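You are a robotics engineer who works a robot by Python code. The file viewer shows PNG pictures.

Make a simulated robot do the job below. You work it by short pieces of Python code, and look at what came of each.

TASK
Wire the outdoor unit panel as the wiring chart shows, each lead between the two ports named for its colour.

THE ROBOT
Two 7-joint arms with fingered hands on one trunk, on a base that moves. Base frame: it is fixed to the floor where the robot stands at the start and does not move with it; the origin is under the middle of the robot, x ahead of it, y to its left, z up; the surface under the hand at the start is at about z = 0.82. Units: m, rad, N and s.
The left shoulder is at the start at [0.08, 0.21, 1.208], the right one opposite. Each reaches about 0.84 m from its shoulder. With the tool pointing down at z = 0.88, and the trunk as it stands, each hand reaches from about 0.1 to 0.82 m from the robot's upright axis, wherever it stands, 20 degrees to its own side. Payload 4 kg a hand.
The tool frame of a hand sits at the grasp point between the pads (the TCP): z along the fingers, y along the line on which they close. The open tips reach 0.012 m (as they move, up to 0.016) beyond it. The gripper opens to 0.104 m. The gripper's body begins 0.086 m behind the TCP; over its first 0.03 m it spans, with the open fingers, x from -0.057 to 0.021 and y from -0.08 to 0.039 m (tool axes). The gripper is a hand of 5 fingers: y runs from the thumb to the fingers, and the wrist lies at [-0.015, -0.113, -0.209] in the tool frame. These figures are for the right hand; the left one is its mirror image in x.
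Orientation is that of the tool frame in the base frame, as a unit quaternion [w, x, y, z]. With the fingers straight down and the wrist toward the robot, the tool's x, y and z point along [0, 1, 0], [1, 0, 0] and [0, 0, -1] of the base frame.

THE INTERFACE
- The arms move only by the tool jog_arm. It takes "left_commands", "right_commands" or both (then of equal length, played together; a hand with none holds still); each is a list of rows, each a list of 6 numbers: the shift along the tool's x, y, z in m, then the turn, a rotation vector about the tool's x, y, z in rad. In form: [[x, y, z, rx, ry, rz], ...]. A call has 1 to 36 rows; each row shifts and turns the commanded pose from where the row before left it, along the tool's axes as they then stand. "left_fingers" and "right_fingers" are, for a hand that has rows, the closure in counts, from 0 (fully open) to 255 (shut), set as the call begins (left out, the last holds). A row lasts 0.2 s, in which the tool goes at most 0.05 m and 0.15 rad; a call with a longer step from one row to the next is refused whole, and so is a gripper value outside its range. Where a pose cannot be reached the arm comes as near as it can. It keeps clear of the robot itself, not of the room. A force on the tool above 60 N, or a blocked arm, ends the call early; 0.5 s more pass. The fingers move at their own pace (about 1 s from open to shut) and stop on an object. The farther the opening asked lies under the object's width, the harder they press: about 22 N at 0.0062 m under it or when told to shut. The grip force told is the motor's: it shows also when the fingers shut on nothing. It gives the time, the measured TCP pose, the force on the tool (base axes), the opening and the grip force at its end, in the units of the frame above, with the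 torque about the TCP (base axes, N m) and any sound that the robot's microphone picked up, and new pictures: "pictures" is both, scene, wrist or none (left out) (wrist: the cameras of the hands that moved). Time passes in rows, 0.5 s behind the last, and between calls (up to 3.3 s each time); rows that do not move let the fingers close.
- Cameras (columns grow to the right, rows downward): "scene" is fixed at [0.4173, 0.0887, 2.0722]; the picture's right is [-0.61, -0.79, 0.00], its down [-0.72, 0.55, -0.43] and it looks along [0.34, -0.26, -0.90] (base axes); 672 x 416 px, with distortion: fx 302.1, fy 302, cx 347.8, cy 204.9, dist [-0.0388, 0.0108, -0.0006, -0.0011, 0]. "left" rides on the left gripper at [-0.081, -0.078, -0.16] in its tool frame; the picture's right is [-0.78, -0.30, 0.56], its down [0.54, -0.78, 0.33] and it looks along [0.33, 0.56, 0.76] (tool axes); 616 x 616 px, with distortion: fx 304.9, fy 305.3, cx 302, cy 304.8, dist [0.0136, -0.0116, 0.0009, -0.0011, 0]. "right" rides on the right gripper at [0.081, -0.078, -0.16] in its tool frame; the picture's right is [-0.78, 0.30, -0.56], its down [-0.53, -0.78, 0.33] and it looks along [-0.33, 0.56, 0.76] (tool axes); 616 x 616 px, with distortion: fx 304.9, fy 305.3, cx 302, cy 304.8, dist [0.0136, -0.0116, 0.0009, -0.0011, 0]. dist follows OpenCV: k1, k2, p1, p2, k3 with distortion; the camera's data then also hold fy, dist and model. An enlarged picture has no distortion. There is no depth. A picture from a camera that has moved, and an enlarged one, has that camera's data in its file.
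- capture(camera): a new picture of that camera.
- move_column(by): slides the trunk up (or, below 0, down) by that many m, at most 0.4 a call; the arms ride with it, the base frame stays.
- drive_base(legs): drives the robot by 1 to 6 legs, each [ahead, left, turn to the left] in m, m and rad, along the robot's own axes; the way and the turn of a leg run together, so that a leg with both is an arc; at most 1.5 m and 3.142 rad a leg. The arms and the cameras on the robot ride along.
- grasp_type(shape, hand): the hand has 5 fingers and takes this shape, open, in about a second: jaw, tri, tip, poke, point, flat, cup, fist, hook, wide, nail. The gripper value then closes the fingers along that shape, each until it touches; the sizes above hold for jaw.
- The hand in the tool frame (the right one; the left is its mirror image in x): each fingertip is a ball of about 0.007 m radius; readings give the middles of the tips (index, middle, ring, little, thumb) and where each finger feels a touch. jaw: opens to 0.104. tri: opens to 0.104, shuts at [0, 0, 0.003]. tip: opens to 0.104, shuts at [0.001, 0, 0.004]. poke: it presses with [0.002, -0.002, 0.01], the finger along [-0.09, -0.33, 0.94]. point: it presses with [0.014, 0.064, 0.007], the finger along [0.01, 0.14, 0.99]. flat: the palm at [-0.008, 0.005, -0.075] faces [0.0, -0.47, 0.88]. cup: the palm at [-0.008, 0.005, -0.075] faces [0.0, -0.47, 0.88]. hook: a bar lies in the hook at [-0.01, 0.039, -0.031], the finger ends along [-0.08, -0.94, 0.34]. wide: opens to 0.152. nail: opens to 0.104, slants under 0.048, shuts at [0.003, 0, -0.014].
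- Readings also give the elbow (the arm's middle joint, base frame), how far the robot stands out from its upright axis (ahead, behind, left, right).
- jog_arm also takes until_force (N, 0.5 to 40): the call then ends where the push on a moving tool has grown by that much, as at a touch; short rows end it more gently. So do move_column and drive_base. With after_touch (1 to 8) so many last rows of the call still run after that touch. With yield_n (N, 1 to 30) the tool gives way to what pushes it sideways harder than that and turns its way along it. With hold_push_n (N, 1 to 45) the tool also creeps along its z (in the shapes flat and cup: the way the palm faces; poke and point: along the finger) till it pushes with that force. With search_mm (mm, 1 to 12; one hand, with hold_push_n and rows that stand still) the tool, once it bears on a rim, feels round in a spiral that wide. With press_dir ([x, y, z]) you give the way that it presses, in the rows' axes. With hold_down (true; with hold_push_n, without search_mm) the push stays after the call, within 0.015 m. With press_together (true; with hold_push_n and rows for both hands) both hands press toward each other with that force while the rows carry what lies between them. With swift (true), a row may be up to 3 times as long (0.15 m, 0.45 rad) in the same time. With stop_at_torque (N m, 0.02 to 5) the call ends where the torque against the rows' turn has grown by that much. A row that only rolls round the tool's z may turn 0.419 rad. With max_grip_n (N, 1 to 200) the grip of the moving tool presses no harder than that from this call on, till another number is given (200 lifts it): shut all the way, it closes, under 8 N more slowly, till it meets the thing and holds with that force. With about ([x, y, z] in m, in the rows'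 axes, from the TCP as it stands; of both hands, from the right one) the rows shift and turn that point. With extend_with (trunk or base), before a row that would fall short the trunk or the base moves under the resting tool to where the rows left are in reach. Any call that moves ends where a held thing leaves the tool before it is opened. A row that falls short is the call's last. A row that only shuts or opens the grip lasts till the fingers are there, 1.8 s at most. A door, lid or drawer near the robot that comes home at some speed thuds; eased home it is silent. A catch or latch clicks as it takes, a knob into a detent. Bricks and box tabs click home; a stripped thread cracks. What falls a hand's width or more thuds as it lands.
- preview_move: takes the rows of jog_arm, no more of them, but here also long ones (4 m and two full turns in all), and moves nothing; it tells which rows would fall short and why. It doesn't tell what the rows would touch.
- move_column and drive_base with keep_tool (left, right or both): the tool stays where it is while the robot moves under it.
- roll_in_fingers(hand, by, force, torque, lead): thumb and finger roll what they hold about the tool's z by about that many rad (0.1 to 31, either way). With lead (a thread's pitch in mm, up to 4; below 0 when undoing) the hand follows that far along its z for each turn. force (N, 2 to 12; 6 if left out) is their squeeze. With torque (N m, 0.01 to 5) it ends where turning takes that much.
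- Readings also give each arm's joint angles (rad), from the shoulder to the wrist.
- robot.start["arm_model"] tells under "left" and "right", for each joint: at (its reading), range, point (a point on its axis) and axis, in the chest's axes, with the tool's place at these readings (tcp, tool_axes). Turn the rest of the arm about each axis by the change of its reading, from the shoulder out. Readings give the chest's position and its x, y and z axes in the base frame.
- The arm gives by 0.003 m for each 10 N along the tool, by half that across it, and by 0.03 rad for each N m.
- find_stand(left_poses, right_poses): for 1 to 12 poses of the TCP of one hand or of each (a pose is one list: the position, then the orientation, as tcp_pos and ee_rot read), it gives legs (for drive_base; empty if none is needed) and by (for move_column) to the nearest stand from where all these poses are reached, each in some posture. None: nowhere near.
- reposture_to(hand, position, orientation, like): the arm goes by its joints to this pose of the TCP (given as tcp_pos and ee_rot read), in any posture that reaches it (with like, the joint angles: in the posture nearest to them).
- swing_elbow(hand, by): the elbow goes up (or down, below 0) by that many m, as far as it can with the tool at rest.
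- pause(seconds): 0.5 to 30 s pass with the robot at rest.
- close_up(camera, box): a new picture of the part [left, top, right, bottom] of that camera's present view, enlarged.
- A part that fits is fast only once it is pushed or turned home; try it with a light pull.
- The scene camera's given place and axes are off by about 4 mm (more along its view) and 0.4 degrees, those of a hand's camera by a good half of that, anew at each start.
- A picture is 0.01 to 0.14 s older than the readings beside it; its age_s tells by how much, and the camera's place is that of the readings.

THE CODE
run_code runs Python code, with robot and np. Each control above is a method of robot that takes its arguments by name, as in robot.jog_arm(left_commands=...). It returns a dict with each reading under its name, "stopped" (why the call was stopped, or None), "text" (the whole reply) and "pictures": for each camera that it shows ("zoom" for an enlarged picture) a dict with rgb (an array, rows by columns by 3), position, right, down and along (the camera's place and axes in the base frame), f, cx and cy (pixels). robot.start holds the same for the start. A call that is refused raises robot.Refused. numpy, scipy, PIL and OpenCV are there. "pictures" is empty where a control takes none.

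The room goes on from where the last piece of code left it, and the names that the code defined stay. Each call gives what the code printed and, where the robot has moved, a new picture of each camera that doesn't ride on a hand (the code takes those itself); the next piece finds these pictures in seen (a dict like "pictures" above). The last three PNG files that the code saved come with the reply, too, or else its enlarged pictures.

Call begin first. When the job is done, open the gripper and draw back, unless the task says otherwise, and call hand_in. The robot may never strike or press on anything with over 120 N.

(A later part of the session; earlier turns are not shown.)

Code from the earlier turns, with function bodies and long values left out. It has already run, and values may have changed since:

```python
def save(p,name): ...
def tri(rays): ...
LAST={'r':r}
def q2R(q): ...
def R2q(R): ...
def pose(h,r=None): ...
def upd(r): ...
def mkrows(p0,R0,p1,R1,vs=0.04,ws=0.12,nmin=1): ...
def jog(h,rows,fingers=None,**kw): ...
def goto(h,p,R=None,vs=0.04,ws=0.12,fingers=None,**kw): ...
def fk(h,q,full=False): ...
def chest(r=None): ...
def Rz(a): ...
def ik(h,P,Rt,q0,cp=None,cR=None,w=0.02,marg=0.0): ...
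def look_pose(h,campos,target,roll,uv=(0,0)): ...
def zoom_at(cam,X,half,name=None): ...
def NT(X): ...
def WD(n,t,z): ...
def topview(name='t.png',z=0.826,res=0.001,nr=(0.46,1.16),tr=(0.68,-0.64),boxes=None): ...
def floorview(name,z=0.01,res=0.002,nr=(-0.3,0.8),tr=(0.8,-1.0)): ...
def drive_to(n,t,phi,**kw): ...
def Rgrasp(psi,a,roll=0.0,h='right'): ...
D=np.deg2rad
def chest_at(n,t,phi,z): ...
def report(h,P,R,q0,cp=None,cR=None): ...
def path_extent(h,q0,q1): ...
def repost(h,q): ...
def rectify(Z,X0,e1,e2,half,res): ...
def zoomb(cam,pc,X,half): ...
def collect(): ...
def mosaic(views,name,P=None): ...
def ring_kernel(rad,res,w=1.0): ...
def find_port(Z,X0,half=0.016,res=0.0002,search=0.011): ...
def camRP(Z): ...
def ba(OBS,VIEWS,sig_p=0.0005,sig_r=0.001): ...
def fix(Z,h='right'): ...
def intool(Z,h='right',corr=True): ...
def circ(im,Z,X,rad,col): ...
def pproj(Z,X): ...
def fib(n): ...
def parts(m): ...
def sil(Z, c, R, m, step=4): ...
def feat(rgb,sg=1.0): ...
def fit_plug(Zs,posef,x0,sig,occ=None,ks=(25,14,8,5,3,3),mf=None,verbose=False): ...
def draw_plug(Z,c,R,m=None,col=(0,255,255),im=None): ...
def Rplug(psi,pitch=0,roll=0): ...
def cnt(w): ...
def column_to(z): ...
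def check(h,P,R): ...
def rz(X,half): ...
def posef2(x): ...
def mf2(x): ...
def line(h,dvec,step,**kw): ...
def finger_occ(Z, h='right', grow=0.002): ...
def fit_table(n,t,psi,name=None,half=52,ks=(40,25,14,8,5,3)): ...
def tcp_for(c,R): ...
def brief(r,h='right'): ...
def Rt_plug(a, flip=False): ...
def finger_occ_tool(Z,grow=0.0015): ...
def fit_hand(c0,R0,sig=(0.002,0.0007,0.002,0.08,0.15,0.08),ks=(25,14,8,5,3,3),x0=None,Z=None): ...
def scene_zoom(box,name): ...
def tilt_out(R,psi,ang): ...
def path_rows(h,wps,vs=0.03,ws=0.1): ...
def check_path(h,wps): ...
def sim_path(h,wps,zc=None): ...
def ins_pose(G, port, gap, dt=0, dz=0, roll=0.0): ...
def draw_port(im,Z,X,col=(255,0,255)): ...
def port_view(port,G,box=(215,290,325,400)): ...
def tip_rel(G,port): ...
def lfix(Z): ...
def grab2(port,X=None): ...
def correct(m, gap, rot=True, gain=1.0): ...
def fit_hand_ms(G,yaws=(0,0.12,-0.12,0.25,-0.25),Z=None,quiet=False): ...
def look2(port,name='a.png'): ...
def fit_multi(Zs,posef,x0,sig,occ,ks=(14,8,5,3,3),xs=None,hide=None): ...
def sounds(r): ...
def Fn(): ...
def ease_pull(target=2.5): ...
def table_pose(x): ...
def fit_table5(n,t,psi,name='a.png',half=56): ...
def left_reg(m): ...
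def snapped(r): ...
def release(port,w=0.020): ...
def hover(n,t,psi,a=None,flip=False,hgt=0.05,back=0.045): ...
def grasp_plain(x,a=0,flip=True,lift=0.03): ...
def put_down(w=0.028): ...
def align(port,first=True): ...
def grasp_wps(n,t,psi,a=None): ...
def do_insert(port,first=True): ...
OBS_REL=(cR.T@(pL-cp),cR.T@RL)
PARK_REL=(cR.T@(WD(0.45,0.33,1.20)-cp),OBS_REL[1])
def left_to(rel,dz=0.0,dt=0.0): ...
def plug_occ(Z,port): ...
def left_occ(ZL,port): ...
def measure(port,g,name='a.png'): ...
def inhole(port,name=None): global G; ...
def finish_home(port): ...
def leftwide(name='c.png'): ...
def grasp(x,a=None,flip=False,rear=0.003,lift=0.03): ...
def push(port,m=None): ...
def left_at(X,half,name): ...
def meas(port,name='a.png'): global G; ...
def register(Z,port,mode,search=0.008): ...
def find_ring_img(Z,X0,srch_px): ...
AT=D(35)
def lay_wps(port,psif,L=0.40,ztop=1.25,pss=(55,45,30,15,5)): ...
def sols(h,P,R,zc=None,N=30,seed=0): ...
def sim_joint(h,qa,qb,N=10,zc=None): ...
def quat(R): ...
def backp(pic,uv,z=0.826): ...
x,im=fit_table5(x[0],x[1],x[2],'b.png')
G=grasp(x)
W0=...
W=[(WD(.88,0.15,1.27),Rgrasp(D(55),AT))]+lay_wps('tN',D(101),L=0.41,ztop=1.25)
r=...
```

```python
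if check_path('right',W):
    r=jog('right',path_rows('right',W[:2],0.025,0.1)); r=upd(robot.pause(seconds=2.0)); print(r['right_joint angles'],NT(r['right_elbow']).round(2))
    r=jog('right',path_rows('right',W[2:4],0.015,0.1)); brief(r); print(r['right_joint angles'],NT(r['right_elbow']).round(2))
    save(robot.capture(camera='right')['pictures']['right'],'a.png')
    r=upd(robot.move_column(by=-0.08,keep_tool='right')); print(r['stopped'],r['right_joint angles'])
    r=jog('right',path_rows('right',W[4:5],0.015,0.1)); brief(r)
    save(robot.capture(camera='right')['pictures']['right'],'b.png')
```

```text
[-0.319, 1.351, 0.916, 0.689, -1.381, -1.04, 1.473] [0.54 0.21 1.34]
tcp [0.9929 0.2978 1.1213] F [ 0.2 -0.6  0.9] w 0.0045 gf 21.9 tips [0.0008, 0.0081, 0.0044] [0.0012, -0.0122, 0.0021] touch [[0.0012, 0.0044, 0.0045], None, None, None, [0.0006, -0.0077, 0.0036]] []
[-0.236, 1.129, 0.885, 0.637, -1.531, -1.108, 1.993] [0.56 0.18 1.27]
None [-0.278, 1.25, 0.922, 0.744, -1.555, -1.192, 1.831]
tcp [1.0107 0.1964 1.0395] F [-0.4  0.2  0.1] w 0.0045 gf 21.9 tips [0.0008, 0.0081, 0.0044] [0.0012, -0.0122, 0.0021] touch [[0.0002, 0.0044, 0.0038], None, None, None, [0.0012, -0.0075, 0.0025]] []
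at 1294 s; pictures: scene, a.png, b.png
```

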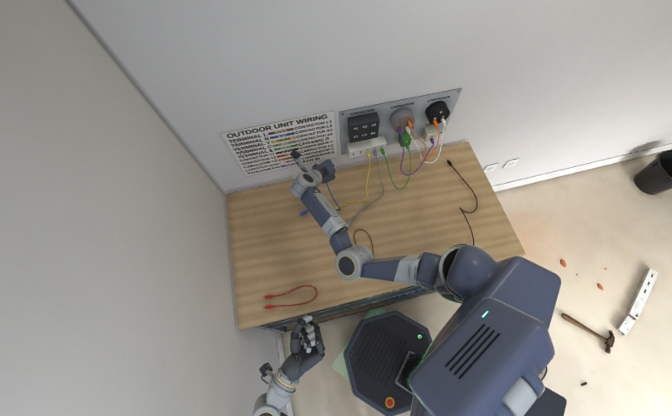

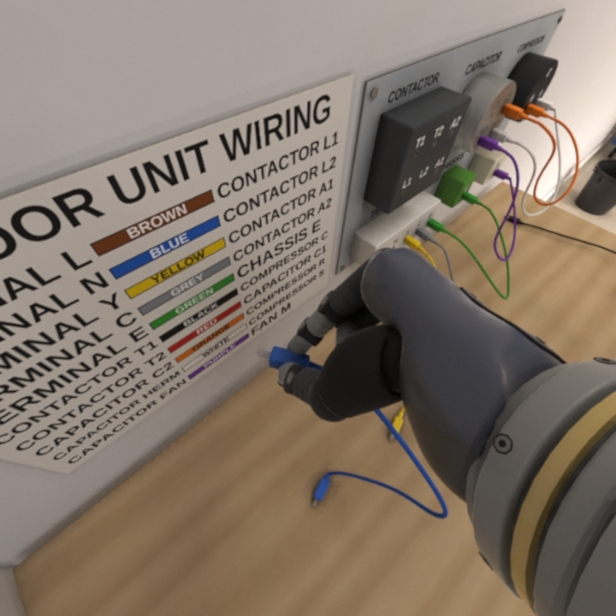

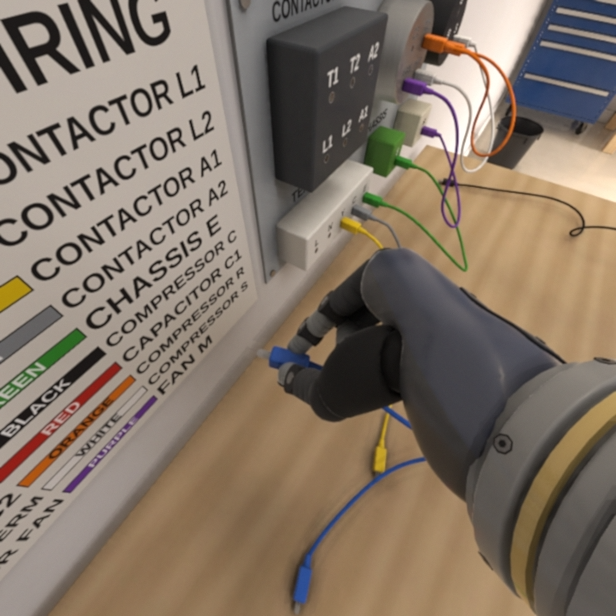

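```python
W3=[(WD(1.065,.15,1.02),Rgrasp(D(5),AT)),(WD(1.045,.07,1.0),Rgrasp(D(0),AT))]
sim_path('right',W3)
if check_path('right',W3):
    r=jog('right',path_rows('right',W3,0.015,0.1)); brief(r)
    save(robot.capture(camera='right')['pictures']['right'],'a.png')
    r=upd(robot.move_column(by=1.25-chest()[0][2],keep_tool='right')); print(r['stopped'],r['right_joint angles'],NT(r['right_elbow']).round(2))
    r=goto('right',WD(1.035,.001,.967),Rgrasp(0,AT),vs=0.015); brief(r)
    left_to(OBS_REL,dz=0.0)
    scene_zoom([290,140,420,250],'c.png')
```

```text
[ 0.2   1.28  0.82  0.11 -1.68 -1.26  2.45] 0.0 0.001 [0.66 0.12 1.23] [0.92 0.25 1.18]
[ 0.09  1.07  0.9   0.59 -1.6  -1.2   2.23] 0.0 0.0 [0.62 0.12 1.18] [0.91 0.18 1.16]
tcp [1.0459 0.0717 0.9998] F [-0.2  0.9  0.6] w 0.0039 gf 22.2 tips [0.0008, 0.0081, 0.0044] [0.0017, -0.012, 0.0031] touch [[0.0009, 0.0036, 0.0041], None, None, None, [0.0027, -0.008, 0.0032]] []
None [0.021, 1.171, 0.946, 0.773, -1.62, -1.281, 2.026] [0.61 0.15 1.12]
tcp [1.0365 0.0002 0.9659] F [-0.1 -0.1  0.4] w 0.0042 gf 21.5 tips [0.0008, 0.0081, 0.0044] [-0.0001, -0.0116, 0.0031] touch [[0.0008, 0.003, 0.0048], None, None, None, [-0.0001, -0.0076, 0.003]] []
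left at [0.804 0.313 1.121] elbow [0.32 0.41 1.08] [-0.131, 1.016, -0.894, 0.623, -0.527, 1.037, -1.018]
at 1308 s; pictures: scene, a.png, c.png
```

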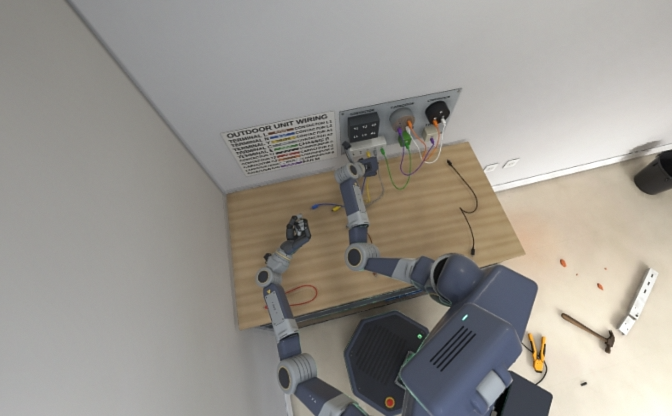

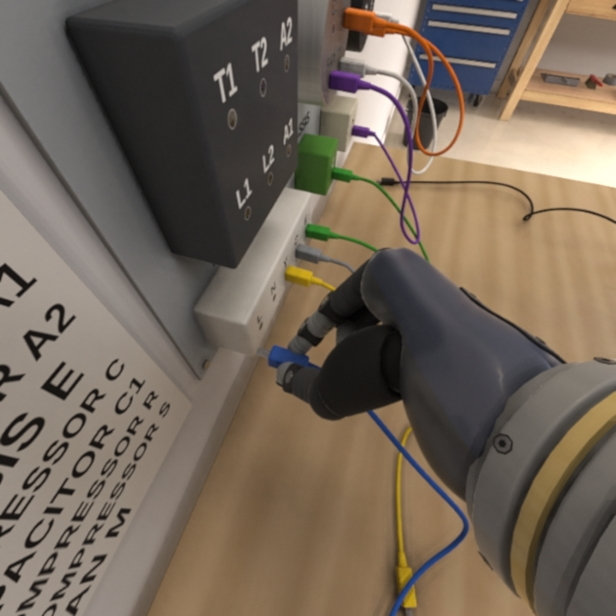

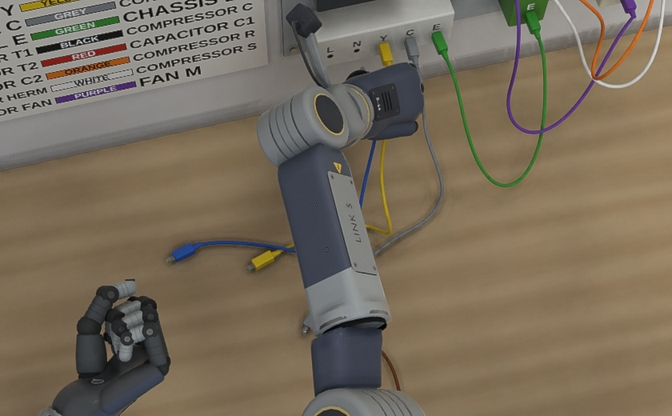

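```python
m=align('tN')
if m is not None:
    save(m['im'],'b.png')
    ok=push('tN',m); print(ok)
    if ok: release('tN',w=0.017)
```

```text
tN tip n,t,z [-18.8   2.8   2. ] yaw,pitch [-2.   4.6] q 0.80 ringR 0.79/0.2 ringL 0.84/1.9 c_tool [ 3.1 -1.8  6.7]
tN tip n,t,z [-7.1  0.1  0.8] yaw,pitch [0.1 0.2] q 0.86 ringR 0.85/0.8 ringL 0.81/0.1 c_tool [ 2.7 -1.3  7.7]
tN tip n,t,z [-4.5 -0.4 -0. ] yaw,pitch [0.  0.2] q 0.82 ringR 0.75/0.6 ringL 0.81/0.1 c_tool [ 3.2 -1.9  6.5]
 depth 1.4 lat -0.1 -0.3 yaw,pitch,roll [ 0.3  0.7 -2. ] q 0.90 F [-1.4 -0.5  0.1] gf 21.7 []
 depth 2.7 lat -0.7 0.9 yaw,pitch,roll [ 1.4 -0.2 -2.3] q 0.84 F [-3.7 -0.8  0.7] gf 22.3 []
 depth 2.9 lat 0.2 0.6 yaw,pitch,roll [ 3.3 -0.6 -2.7] q 0.82 F [-5.7 -0.5  1. ] gf 21.8 []
 depth 5.0 lat 0.7 0.4 yaw,pitch,roll [ 1.6 -0.4 -2.8] q 0.85 F [-9.8 -1.2  1.7] gf 22.1 []
 depth 5.4 lat -0.4 2.2 yaw,pitch,roll [ 1.  -0.1 -2.6] q 0.88 F [-11.5  -2.8   1.4] gf 22.1 []
 SNAP [-10.3  -2.3   2. ]
 home F [-10.5  -1.8   1.7]
True
pull F [ 3.4 -1.5 -0.1] steps 3 tcp [1.0719 0.0007 0.9651]
tcp [1.0728 0.0007 0.9653] F [-0.2  0.4 -0.8] w 0.0138 gf 0.0 tips [0.0001, 0.0161, 0.0048] [0.0008, -0.0159, 0.0028] touch None []
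pulled back mm 4.2 []
at 1333 s; pictures: scene, b.png, a.png
```

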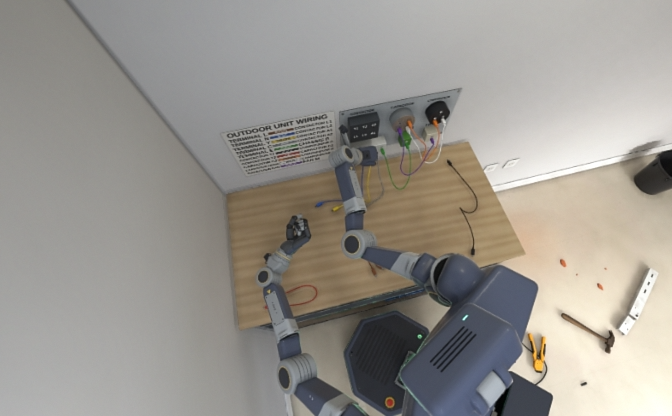

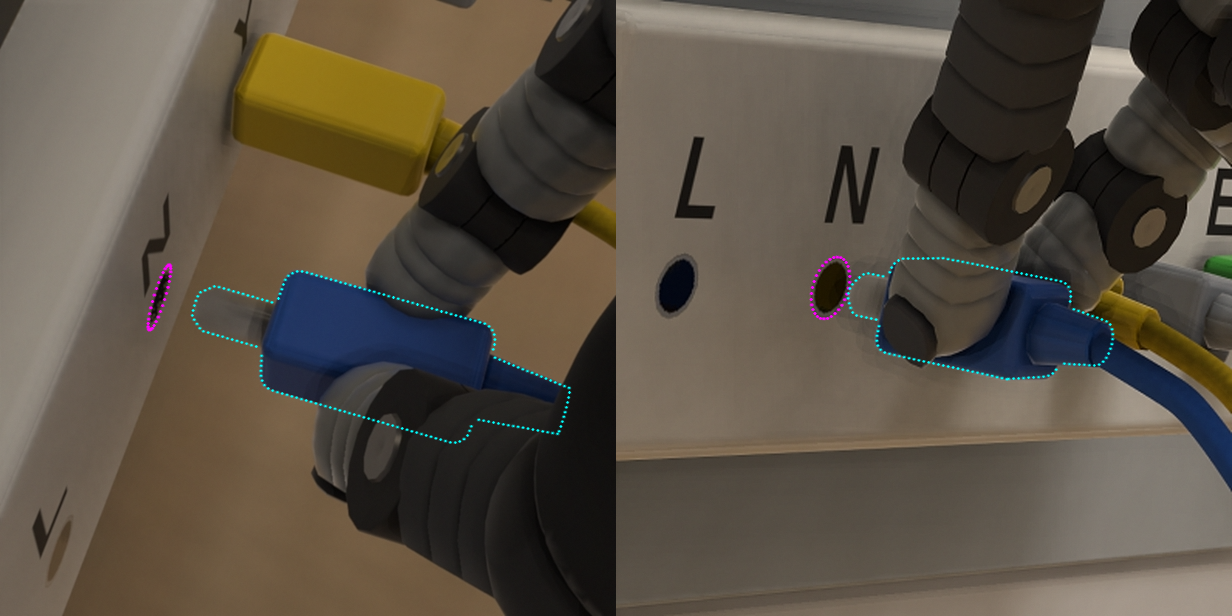

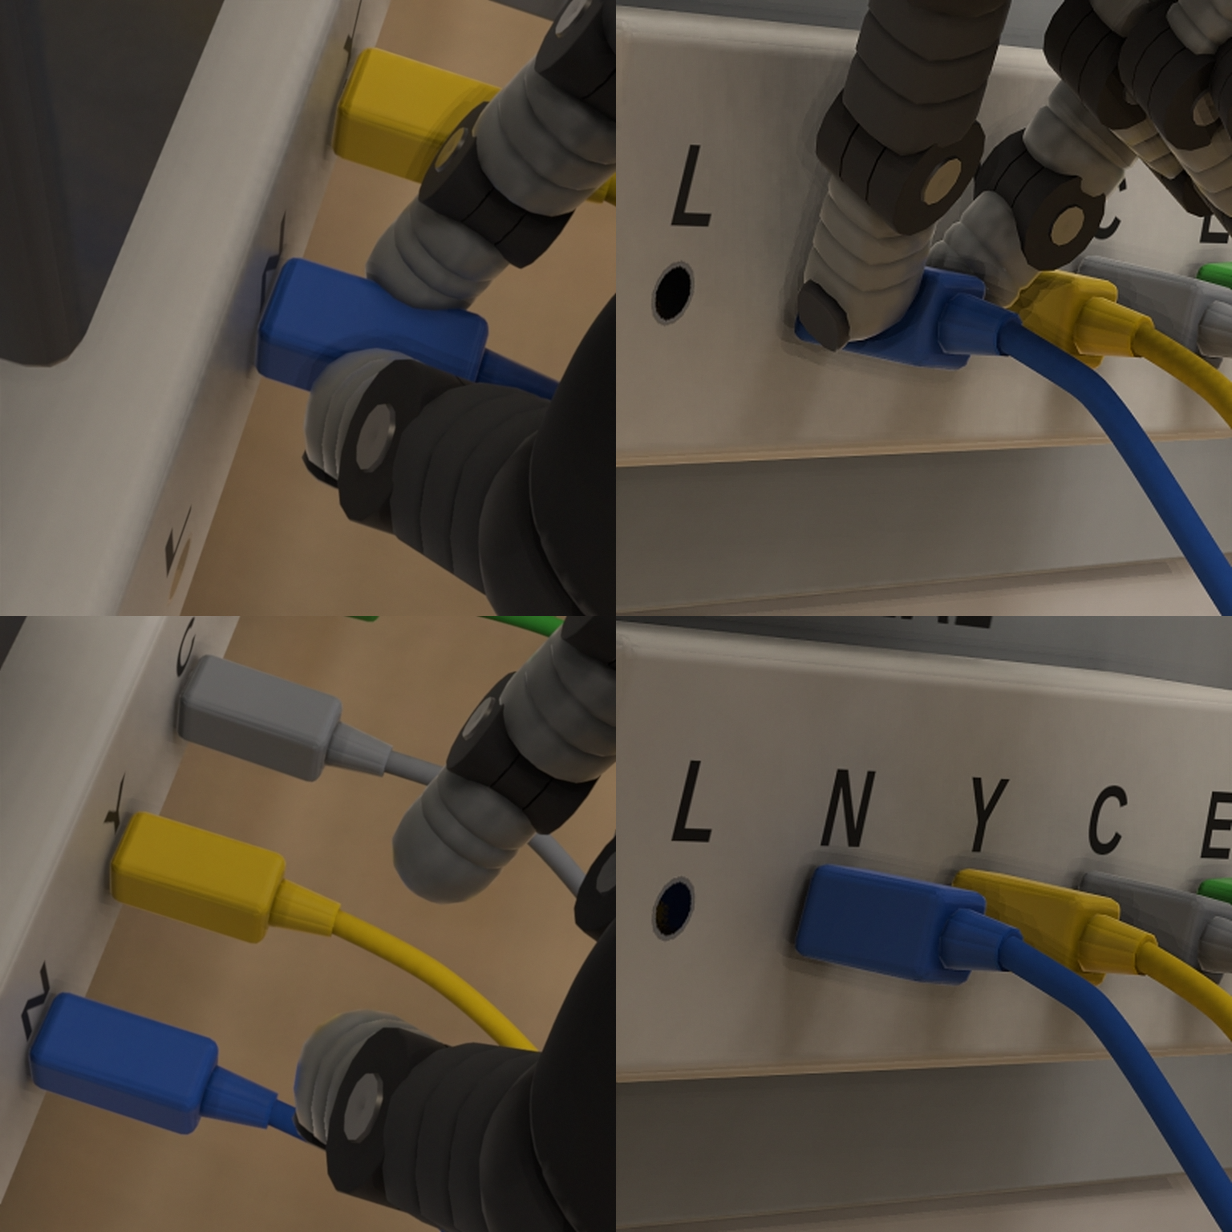

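```python
r=goto('right',WD(0.96,0.0,1.10),Rgrasp(D(10),D(35)),vs=0.025)
left_to(PARK_REL)
column_to(1.35)
r=goto('right',WD(0.80,0.40,1.12),Rgrasp(D(70),D(20))); print(r['right_joint angles'])
o=topview('t.png',nr=(0.48,1.12),tr=(0.35,-0.25),res=0.0007)
```

```text
left at [0.448 0.331 1.201] elbow [0.01 0.37 1.01] [1.424, 0.644, -1.501, 2.035, -0.806, 1.159, -0.393]
[-0.745, 1.091, 0.937, 1.216, -1.216, -1.274, 1.07]
at 1345 s; pictures: scene, t.png
```

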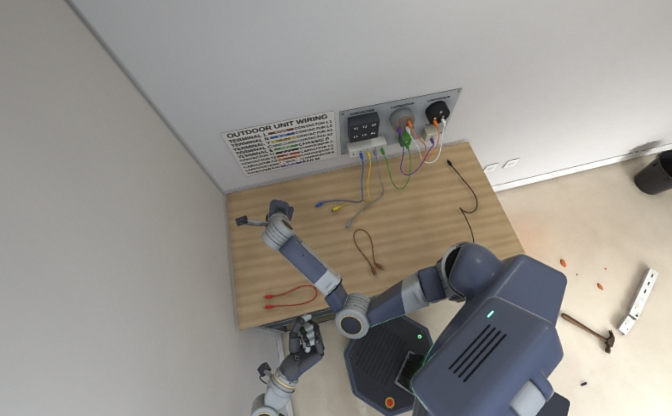

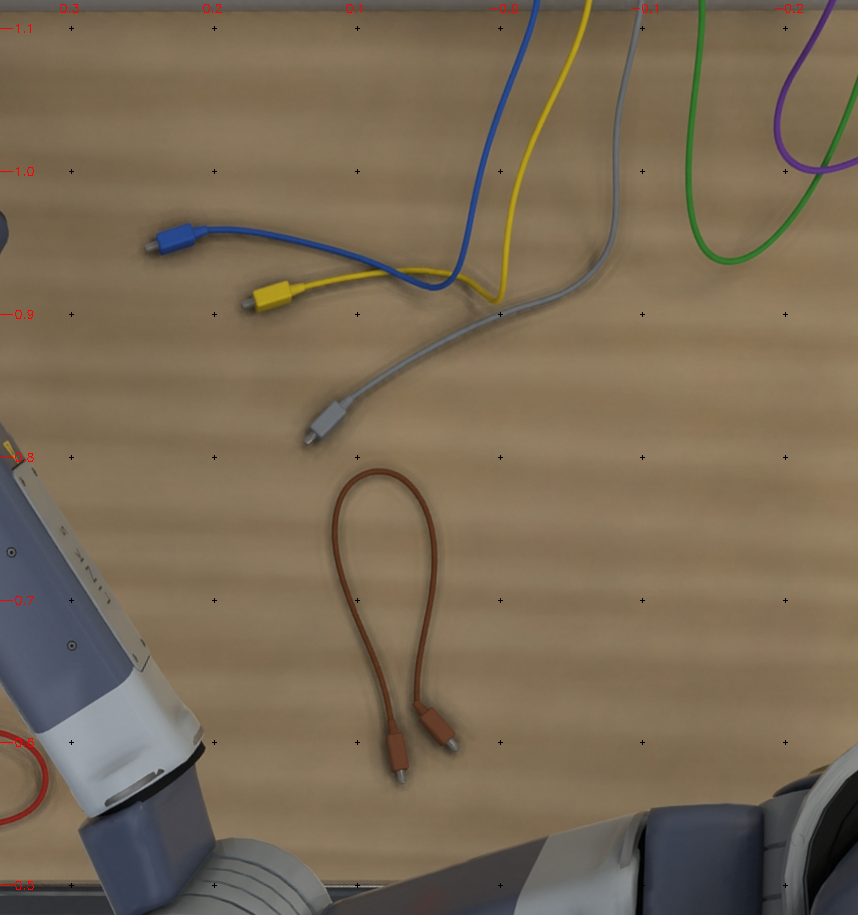

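```python
for zc in (1.36,1.44):
    print(zc); s=sols('right',*grasp_wps(.594,.074,D(185))[1],zc=zc,N=25)
print('hover'); s=sols('right',*grasp_wps(.594,.074,D(185))[0],zc=1.42,N=25)
```

```text
1.36
[-1.87 -1.1   0.67  1.17 -0.51  0.83  1.68] [ 0.67 -0.19  1.24]
[-1.54 -0.75  1.14  1.17 -1.34  1.18  1.99] [ 0.56 -0.22  1.15]
[-1.5  -0.7   1.2   1.17  1.71 -1.24 -1.14] [ 0.55 -0.21  1.14]
[-1.43 -0.29  1.77  1.17  1.08 -1.64 -1.21] [ 0.47 -0.13  1.07]
[-1.42 -0.51  1.43  1.17 -1.74  1.43  2.  ] [ 0.5  -0.18  1.1 ]
[-0.31  0.33  1.44  1.17  0.15 -1.95 -1.65] [0.46 0.04 1.08]
[-0.15  0.2   1.08  1.17  0.4  -1.91 -1.51] [ 0.45 -0.    1.06]
[ 0.01  0.98  2.29  1.17 -1.11 -1.62 -2.26] [0.6  0.14 1.2 ]
[0.1  1.06 2.41 1.17 1.86 1.52 0.84] [0.63 0.13 1.23]
[ 0.13  0.14  0.69  1.17  0.54 -1.88 -1.44] [ 0.44 -0.03  1.06]
[ 0.22  1.15  2.57  1.17 -1.48 -1.38 -2.33] [0.66 0.11 1.25]
[ 0.33  0.13  0.45  1.17 -2.55  1.86  1.73] [ 0.44 -0.04  1.06]
[ 0.76  0.11 -0.06  1.17  0.68 -1.83 -1.37] [ 0.45 -0.05  1.06]
[ 1.14  0.13 -0.5   1.17  0.76 -1.8  -1.33] [ 0.45 -0.07  1.06]
[ 1.19  1.15 -2.57  1.17 -0.3   0.8   1.58] [ 0.68 -0.17  1.25]
1.44
[-1.82 -0.71  1.06  0.76 -1.    1.06  1.68] [ 0.6  -0.17  1.22]
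[-1.77 -0.35  1.95  0.77  1.19 -1.42 -1.42] [ 0.5  -0.12  1.16]
[-1.72 -0.54  1.43  0.76 -1.49  1.23  1.74] [ 0.55 -0.16  1.18]
[-0.01  0.48  1.57  0.76 -0.27 -1.66 -1.9 ] [0.51 0.06 1.17]
[ 0.1   0.32  1.05  0.76  0.17 -1.67 -1.73] [0.49 0.01 1.15]
[0.18 0.78 2.25 0.76 2.05 1.46 1.  ] [0.6  0.09 1.24]
[ 0.34  0.9   2.57  0.76 -1.51 -1.29 -2.19] [0.65 0.06 1.27]
[ 0.48  0.23  0.36  0.76 -2.63  1.62  1.54] [ 0.48 -0.03  1.14]
[ 0.54  0.23  0.27  0.76  0.55 -1.62 -1.59] [ 0.48 -0.03  1.14]
[ 0.75  0.22 -0.07  0.76  0.67 -1.59 -1.55] [ 0.48 -0.05  1.14]
[ 0.97  0.23 -0.41  0.76  0.8  -1.55 -1.51] [ 0.48 -0.07  1.14]
[ 1.07  0.9  -2.57  0.76 -0.21  0.92  1.43] [ 0.66 -0.13  1.27]
[ 1.26  0.77 -2.22  0.76 -0.79  1.01  1.63] [ 0.62 -0.16  1.23]
hover
[-1.87 -0.98  0.92  0.96 -0.75  1.04  1.77] [ 0.65 -0.18  1.26]
[-1.77 -0.85  1.15  0.96 -1.09  1.16  1.87] [ 0.61 -0.19  1.23]
[-1.76 -0.45  1.94  0.96  1.24 -1.56 -1.24] [ 0.52 -0.14  1.15]
[-1.7  -0.66  1.48  0.96 -1.49  1.35  1.93] [ 0.57 -0.18  1.18]
[-0.02  0.68  1.7   0.96 -0.5  -1.84 -1.92] [0.55 0.1  1.19]
[ 0.03  0.82  1.94  0.96 -0.8  -1.75 -2.04] [0.58 0.12 1.22]
[ 0.1   0.39  1.01  0.96  0.17 -1.88 -1.62] [0.5  0.03 1.14]
[0.15 0.98 2.22 0.96 1.97 1.6  1.  ] [0.63 0.11 1.26]
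[ 0.33  1.13  2.57  0.96 -1.6  -1.38 -2.18] [0.68 0.08 1.31]
[ 0.35  0.31  0.54  0.96  0.44 -1.85 -1.5 ] [ 0.49 -0.01  1.13]
[ 0.47  0.29  0.37  0.96 -2.63  1.83  1.68] [ 0.49 -0.02  1.13]
[ 0.74  0.28 -0.04  0.96  0.68 -1.79 -1.4 ] [ 0.49 -0.05  1.13]
[ 1.01  0.3  -0.45  0.96  0.84 -1.73 -1.34] [ 0.5  -0.08  1.13]
[ 1.08  1.13 -2.57  0.96 -0.18  0.94  1.53] [ 0.69 -0.14  1.31]
[ 1.26  0.99 -2.25  0.96 -0.71  1.03  1.75] [ 0.65 -0.18  1.27]
at 1345 s; pictures: none, as the robot has not moved
```

```python
r=goto('right',WD(0.74,0.22,1.05),Rgrasp(D(45),D(5))); column_to(1.42)
W=[(WD(.66,0.12,1.0),Rgrasp(D(15),0)),(WD(.58,.074,.88),Rgrasp(D(5),0)),(WD(.594,.074,.835),Rgrasp(D(5),0)),(WD(.61,.13,.865),Rgrasp(D(-25),0)),(WD(.67,.20,.865),Rgrasp(D(-55),0)),(WD(.67,.20,.835),Rgrasp(D(-55),0))]
sim_path('right',W); print(check_path('right',W))
```

```text
[-1.18  0.68  1.53  1.58 -1.32 -1.69  1.69] 0.0 0.0 [0.34 0.11 1.19] [0.62 0.23 1.21]
[-1.51  0.65  2.03  1.44 -1.23 -1.47  2.07] 0.0 0.0 [0.29 0.08 1.19] [0.56 0.19 1.09]
[-1.38  0.58  1.97  1.24 -1.21 -1.38  2.15] 0.0 0.0 [0.32 0.08 1.17] [0.57 0.19 1.04]
[-0.89  0.78  1.78  1.05 -1.33 -1.57  2.49] 0.0 0.0 [0.39 0.16 1.21] [0.64 0.24 1.07]
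[-0.31  0.98  1.86  0.53 -1.56 -1.55  3.  ] 0.003 0.026 [0.53 0.18 1.26] [0.75 0.27 1.08]
[-0.27  0.94  1.88  0.46 -1.57 -1.48  3.  ] 0.008 0.063 [0.53 0.17 1.25] [0.75 0.26 1.05]
right hand would fall short: row 9, 10 (row 9: joint 7 at its end (1 is at the shoulder); short by 0.007 m and 0.035 rad; another posture of the arm reaches the last pose; with extend_with the robot looks for a place from which the rows are in reach)
False
at 1348 s; pictures: scene
```

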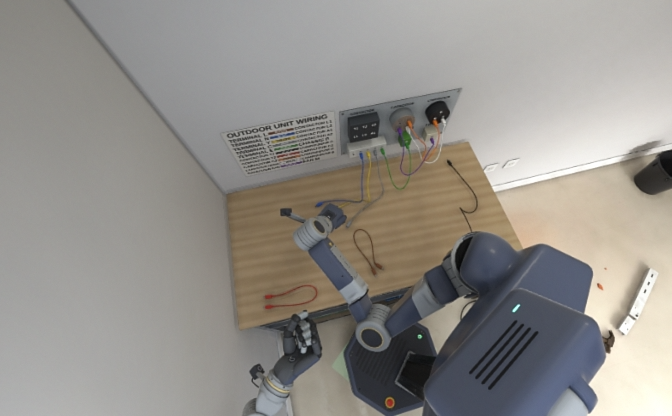

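```python
r=goto('right',*W[0]); print(r['right_joint angles'])
column_to(1.38)
r=hover(.594,.075,D(185),a=0,flip=True,hgt=0.05)
x,im=fit_table5(.594,.075,D(185),'a.png'); print(x)
```

```text
[-1.183, 0.623, 1.475, 1.578, -1.262, -1.747, 1.709]
q [-1.637, 0.654, 2.025, 1.595, -1.189, -1.592, 2.025] elbow [0.28 0.06 1.15]
flat fit [0.5987 0.0767] 190.4 q 0.88 | free [0.5988 0.0768] [190.8  -1.1   0.7] q 0.90
[0.5987 0.0767 3.3235]
at 1353 s; pictures: scene, a.png
```

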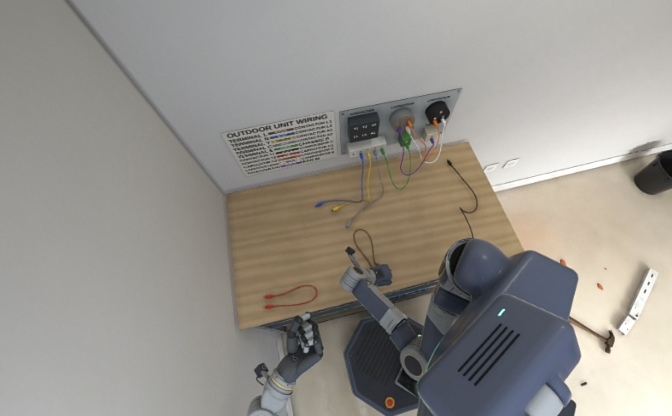

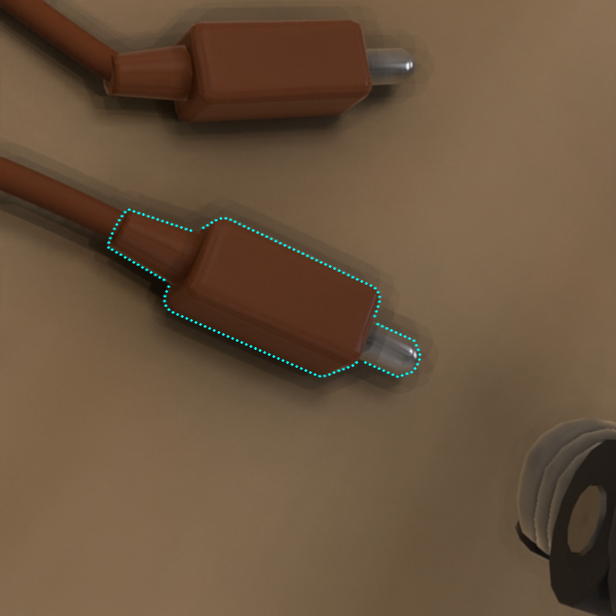

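```python
jog('right',[[0]*6]*3,fingers=cnt(0.020))
x2=np.array(x[:3]); x2[0]-=0.002
ok=grasp_plain(x2,a=0,flip=True,lift=0.025); print(ok)
if ok:
    W=[(WD(.61,.13,.86),Rgrasp(D(-15),0)),(WD(.645,.18,.86),Rgrasp(D(-35),0)),(WD(.70,.225,.86),Rgrasp(D(-45),0))]
    sim_path('right',W)
    if check_path('right',W):
        for w in W:
            r=goto('right',*w,vs=0.015,ws=0.1); print(r['right_joint angles'],r['stopped'])
        save(robot.capture(camera='right')['pictures']['right'],'b.png')
```

```text
STOPPED: stopped in row 9 (right hand): the force on the tool changed by as much as was asked; the commanded pose now lies on the row's line, as far along as the tool got
tcp [0.5965 0.0767 0.8326] F [-0.4  0.1  1.4] w 0.0198 gf 0.0 tips [0.0006, 0.0169, 0.0041] [0.0, -0.0183, 0.0026] touch [[0.0034, 0.0193, 0.0119], None, None, None, None] []
tcp [0.5982 0.0765 0.8564] F [-0.1  0.5  0.3] w 0.0075 gf 22.0 tips [0.0009, 0.0077, 0.0038] [-0.0004, -0.0123, 0.0016] touch [[0.001, 0.0046, 0.0028], None, None, None, [-0.0004, -0.0071, 0.0025]] []
True
[-1.05  0.76  1.73  1.21 -1.3  -1.63  2.32] 0.0 0.0 [0.36 0.14 1.16] [0.62 0.24 1.07]
[-0.65  0.9   1.64  0.86 -1.37 -1.68  2.67] 0.0 0.0 [0.44 0.18 1.19] [0.7  0.28 1.07]
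[-0.23  1.02  1.66  0.33 -1.55 -1.65  3.  ] 0.002 0.012 [0.55 0.18 1.23] [0.77 0.31 1.07]
[-1.066, 0.723, 1.695, 1.223, -1.246, -1.667, 2.328] None
[-0.656, 0.864, 1.578, 0.88, -1.299, -1.712, 2.669] None
[-0.23, 1.021, 1.653, 0.335, -1.536, -1.665, 3.007] None
at 1366 s; pictures: scene, a.png, b.png
```

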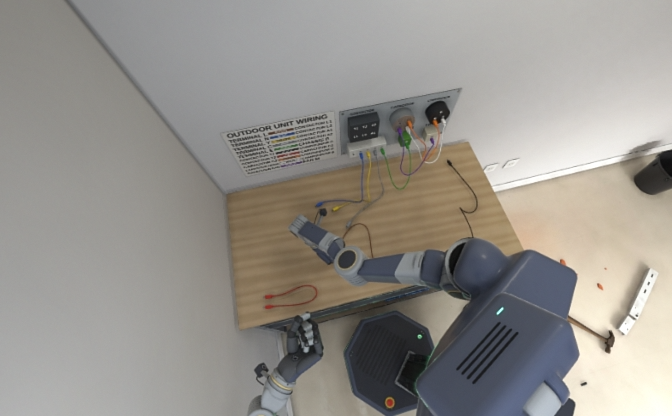

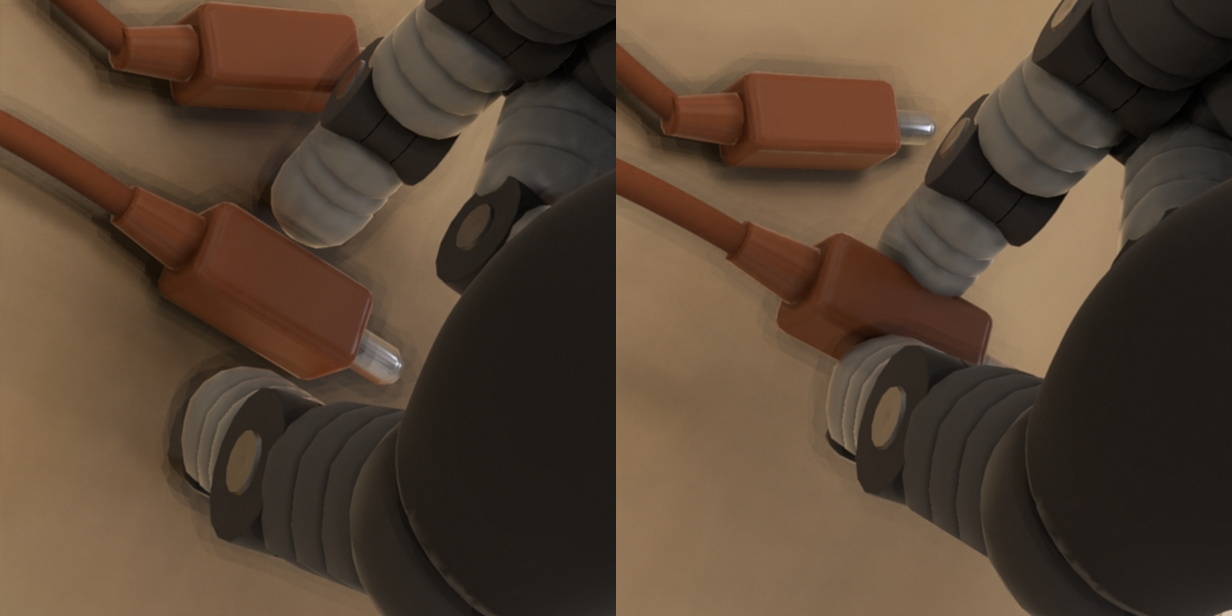

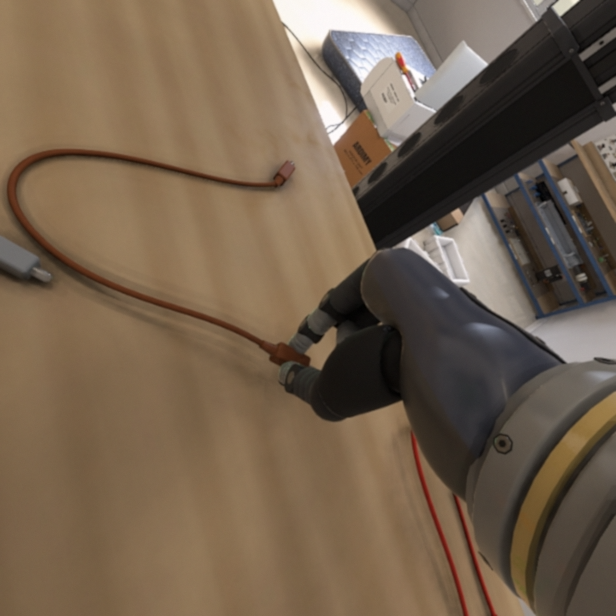

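```python
r=upd(robot.move_column(by=-0.04,keep_tool='right')); print(r['right_joint angles'])
put_down()
W=[(WD(.72,.22,.96),Rgrasp(D(30),0)),(WD(.73,.20,.95),Rgrasp(D(90),D(15))),(WD(.73,.19,.93),Rgrasp(D(130),D(30)))]
sim_path('right',W+grasp_wps(.69,.22,D(145)),1.38)
column_to(1.38)
if check_path('right',W):
    for w in W:
        r=goto('right',*w); print(r['right_joint angles'],r['stopped'])
    pc=robot.capture(camera='right')['pictures']['right']; save(pc,'b.png')
```

```text
[-0.23, 1.021, 1.651, 0.335, -1.534, -1.665, 3.007]
goto err 0.0164 0.008
tcp [0.6984 0.2205 0.847 ] F [ 0.1  1.2 -0.5] w 0.0068 gf 21.7 tips [0.0004, 0.0095, 0.0043] [-0.0003, -0.0115, 0.0012] touch [[0.001, 0.0065, 0.0044], None, None, None, [-0.0004, -0.0073, 0.0021]] []
[-0.91  0.96  1.51  1.19 -1.64 -1.41  1.64] 0.0 0.0 [0.38 0.19 1.21] [0.65 0.31 1.17]
[-1.53  0.33  1.82  1.77 -0.41 -0.99  0.56] 0.0 0.001 [0.35 0.01 1.1 ] [0.62 0.13 1.15]
[-1.57 -0.15  1.96  1.52  0.82 -1.1  -0.29] 0.0 0.0 [ 0.44 -0.09  1.08] [0.72 0.03 1.1 ]
[-1.86 -0.38  2.06  1.14  1.23 -1.09 -0.61] 0.0 0.0 [ 0.51 -0.12  1.1 ] [0.77 0.02 1.05]
[-1.87 -0.33  1.92  1.03  1.3  -0.91 -0.69] 0.0 0.0 [ 0.5  -0.11  1.09] [0.74 0.05 0.99]
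[-0.916, 0.981, 1.539, 1.201, -1.658, -1.398, 1.632] None
[-1.421, 0.524, 1.892, 1.775, -0.442, -0.897, 0.339] None
[-1.511, -0.154, 1.894, 1.531, 0.822, -1.1, -0.279] None
at 1381 s; pictures: scene, b.png
```

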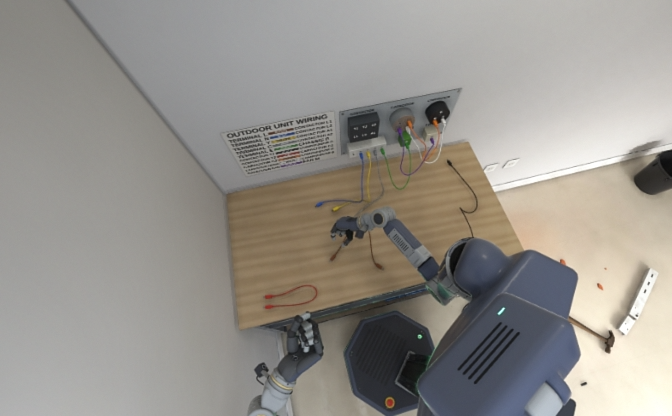

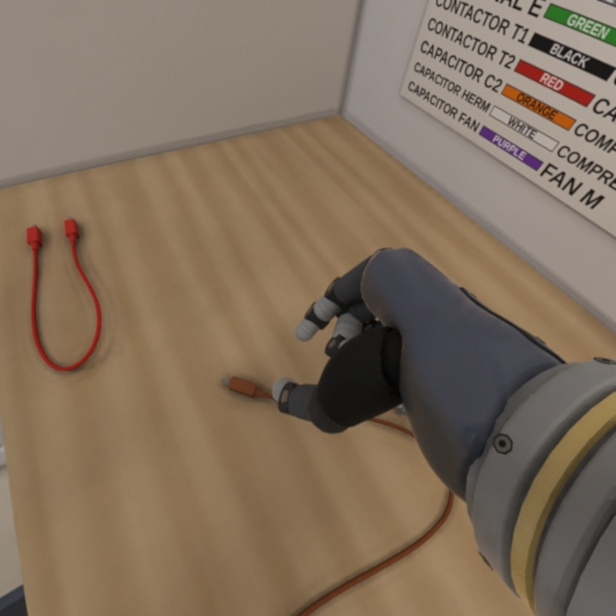

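```python
a=backp(pc,(222,381)); b=backp(pc,(243,386)); c=backp(pc,(272,396)); ps=np.arctan2(*(a-c)[[1,0]]); print(b,np.rad2deg(ps))
sim_path('right',grasp_wps(b[0],b[1],ps))
r=hover(b[0],b[1],ps,back=0.03)
x,im=fit_table5(b[0],b[1],ps,'b.png'); print(x)
print(check_path('right',grasp_wps(x[0],x[1],x[2])[1:]))
```

```text
[0.7055 0.2276 0.826 ] 132.25845117737487
[-1.67 -0.26  1.96  1.26  1.09 -0.97 -0.44] 0.0 0.0 [ 0.47 -0.11  1.09] [0.74 0.02 1.05]
[-1.77 -0.21  1.94  1.11  1.14 -0.79 -0.53] 0.0 0.0 [ 0.47 -0.1   1.08] [0.71 0.05 0.99]
q [-1.627, -0.234, 1.887, 1.279, 1.061, -0.939, -0.417] elbow [ 0.47 -0.11  1.09]
flat fit [0.7018 0.2275] 129.6 q 0.95 | free [0.7018 0.2274] [129.5  -0.3  -1.5] q 0.95
[0.7018 0.2275 2.2615]
True
at 1383 s; pictures: scene, b.png
```

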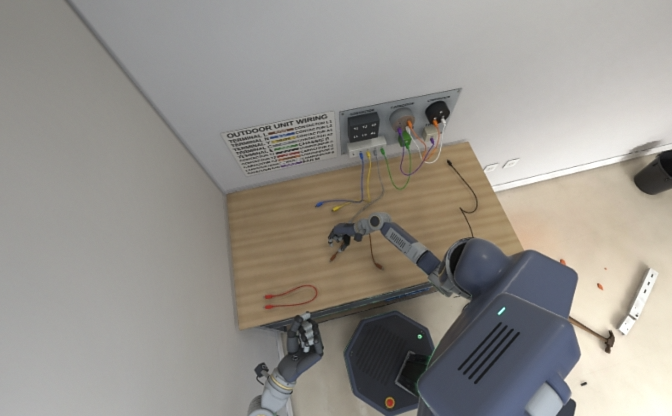

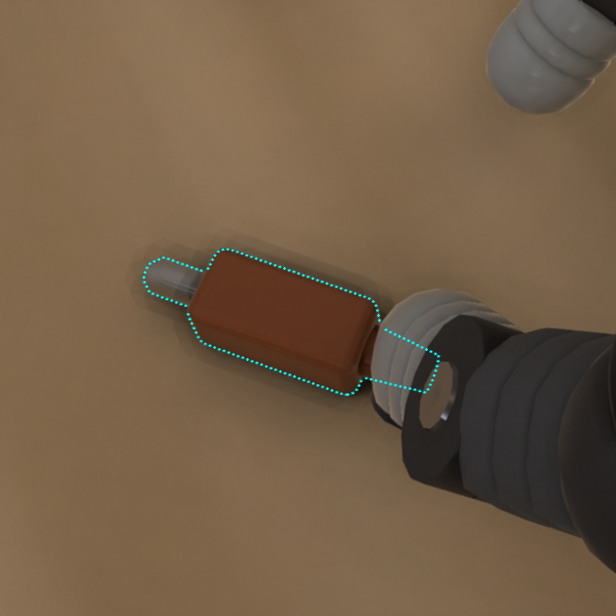

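```python
G=grasp(x); print(G is not None, LAST['r']['right_joint angles'])
if G is not None and LAST['r']['right_gripper_force']>18:
    W0=[(WD(.71,.20,.92),Rgrasp(D(115),AT)),(WD(.73,.18,.97),Rgrasp(D(85),D(25))),(WD(.76,.16,1.07),Rgrasp(D(65),D(30))),(WD(.80,.15,1.17),Rgrasp(D(55),AT)),(WD(.83,.17,1.27),Rgrasp(D(55),AT))]
    sim_path('right',W0); print(check_path('right',W0))
```

```text
STOPPED: stopped in row 7 (right hand): the force on the tool changed by as much as was asked; the commanded pose now lies on the row's line, as far along as the tool got
tcp [0.7044 0.2228 0.833 ] F [ 0.4 -0.  -0.3] w 0.0287 gf 0.1 tips [0.0008, 0.0202, 0.0043] [0.0, -0.0208, 0.0032] touch None []
before closing: ahead of pinch 3.5 side 0.9 dpsi -0.2 q 0.92
tcp [0.703  0.2209 0.8629] F [-0.1 -0.3 -0.2] w 0.0095 gf 21.9 tips [0.0013, 0.01, 0.0027] [-0.0001, -0.0111, 0.0024] touch [[0.0018, 0.0061, 0.0032], None, None, None, [-0.0009, -0.0056, 0.0024]] []
hand: c [0.9 1.8 9.5] roll,pitch(dn),yaw [-0.5 -0.5  3.3] q 0.88
True [-1.497, -0.133, 1.77, 1.293, 0.97, -0.878, -0.403]
[-1.5   0.24  2.17  1.61  0.59 -1.06 -0.36] 0.0 0.0 [ 0.36 -0.    1.09] [0.66 0.03 1.08]
[-1.32  0.73  2.1   1.89 -0.17 -0.83 -0.02] 0.0 0.0 [0.31 0.12 1.16] [0.61 0.09 1.15]
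[-1.14  1.08  1.92  2.07 -0.57 -0.81  0.2 ] 0.0 0.0 [0.32 0.19 1.24] [0.61 0.1  1.24]
[-0.96  1.33  1.65  2.11 -0.92 -0.85  0.32] 0.0 0.0 [0.36 0.23 1.31] [0.63 0.11 1.33]
[-0.85  1.55  1.34  1.98 -1.3  -1.    0.41] 0.0 0.0 [0.39 0.25 1.37] [0.66 0.13 1.43]
True
at 1392 s; pictures: scene, a.png
```

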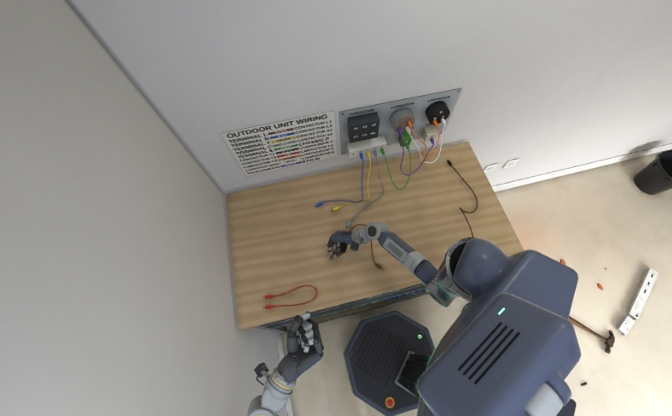

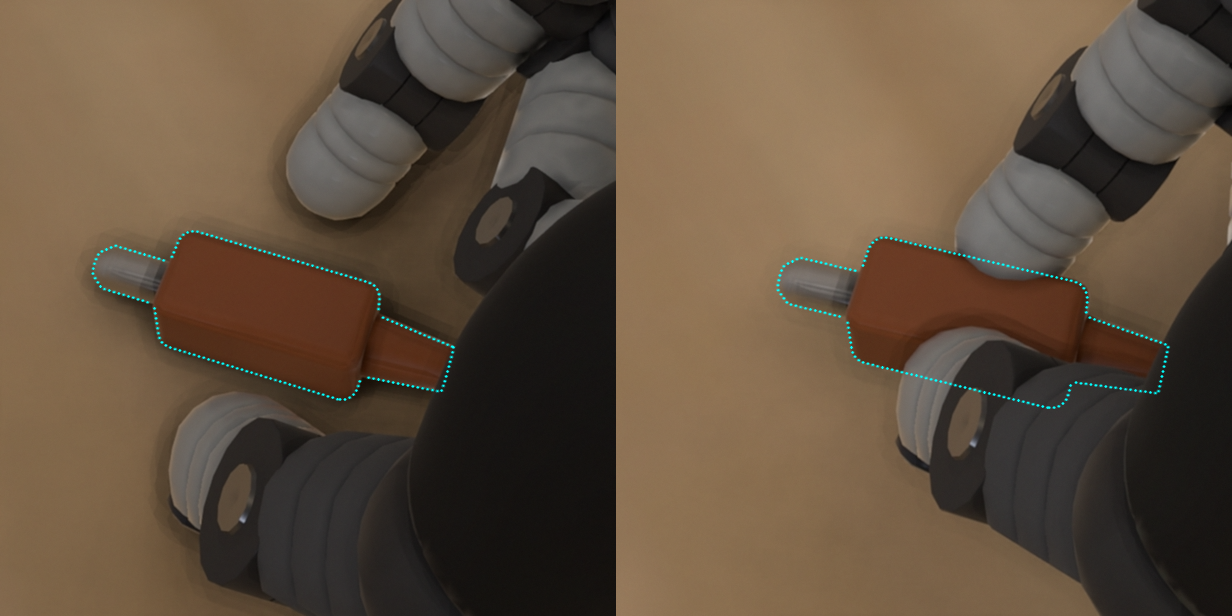

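```python
r=jog('right',path_rows('right',W0[:3],0.02,0.1)); print(r['right_joint angles'],NT(r['right_elbow']).round(2))
r=upd(robot.swing_elbow(hand='right',by=-0.08)); print(r['right_joint angles'],NT(r['right_elbow']).round(2))
if check_path('right',W0[3:]):
    r=jog('right',path_rows('right',W0[3:],0.02,0.1)); brief(r); print(r['right_joint angles'],NT(r['right_elbow']).round(2)); r=upd(robot.pause(seconds=1.0))
    save(robot.capture(camera='right')['pictures']['right'],'b.png')
W=[(WD(.92,.30,1.27),Rgrasp(D(55),AT)),(WD(1.01,.43,1.26),Rgrasp(D(55),AT)),(WD(1.025,.40,1.19),Rgrasp(D(50),AT)),(WD(1.045,.32,1.12),Rgrasp(D(40),AT)),(WD(1.06,.22,1.05),Rgrasp(D(25),AT)),(WD(1.06,.13,1.0),Rgrasp(D(10),AT)),(WD(1.035,.033,.967),Rgrasp(0,AT))]
sim_path('right',W); sim_path('right',W[3:],1.30)
```

```text
[-1.127, 1.114, 1.943, 2.08, -0.559, -0.785, 0.148] [0.32 0.2  1.25]
[-1.248, 0.808, 1.824, 2.08, -0.597, -0.96, 0.501] [0.32 0.14 1.18]
tcp [0.8315 0.1688 1.2694] F [-0.2  0.4 -0.8] w 0.0094 gf 22.6 tips [0.0013, 0.01, 0.0027] [0.0016, -0.0098, 0.0021] touch [[0.0014, 0.0066, 0.0037], None, None, None, [0.0009, -0.0056, 0.0022]] []
[-0.756, 1.288, 1.148, 1.99, -1.152, -1.257, 0.501] [0.42 0.23 1.29]
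[-0.55  1.35  1.07  1.33 -1.3  -1.13  0.97] 0.0 0.0 [0.48 0.23 1.31] [0.75 0.26 1.43]
[-0.04  1.63  0.86  0.03 -1.51 -1.05  1.78] 0.002 0.008 [0.62 0.18 1.38] [0.84 0.38 1.42]
[-0.01  1.51  0.83  0.05 -1.54 -1.    1.91] 0.0 0.0 [0.63 0.17 1.35] [0.85 0.37 1.35]
[-0.04  1.29  0.86  0.32 -1.54 -0.98  1.92] 0.0 0.0 [0.61 0.17 1.29] [0.87 0.32 1.28]
[ 0.06  1.17  0.83  0.32 -1.59 -1.01  2.16] 0.0 0.0 [0.62 0.14 1.25] [0.89 0.27 1.21]
[ 0.19  1.12  0.8   0.22 -1.65 -1.09  2.42] 0.0 0.0 [0.64 0.11 1.24] [0.91 0.22 1.16]
[ 0.18  0.94  0.87  0.51 -1.59 -1.07  2.36] 0.0 0.0 [0.61 0.1  1.19] [0.9  0.15 1.13]
[-0.08  1.4   0.87  0.43 -1.5  -1.08  1.75] 0.0 0.001 [0.61 0.18 1.24] [0.87 0.32 1.28]
[-0.02  1.24  0.88  0.54 -1.54 -1.1   1.92] 0.0 0.0 [0.61 0.16 1.19] [0.89 0.27 1.21]
[ 0.06  1.15  0.88  0.54 -1.59 -1.16  2.13] 0.0 0.0 [0.62 0.14 1.17] [0.91 0.22 1.16]
[ 0.06  1.    0.95  0.78 -1.55 -1.15  2.1 ] 0.0 0.0 [0.6  0.12 1.13] [0.9  0.15 1.13]
at 1401 s; pictures: scene, b.png
```

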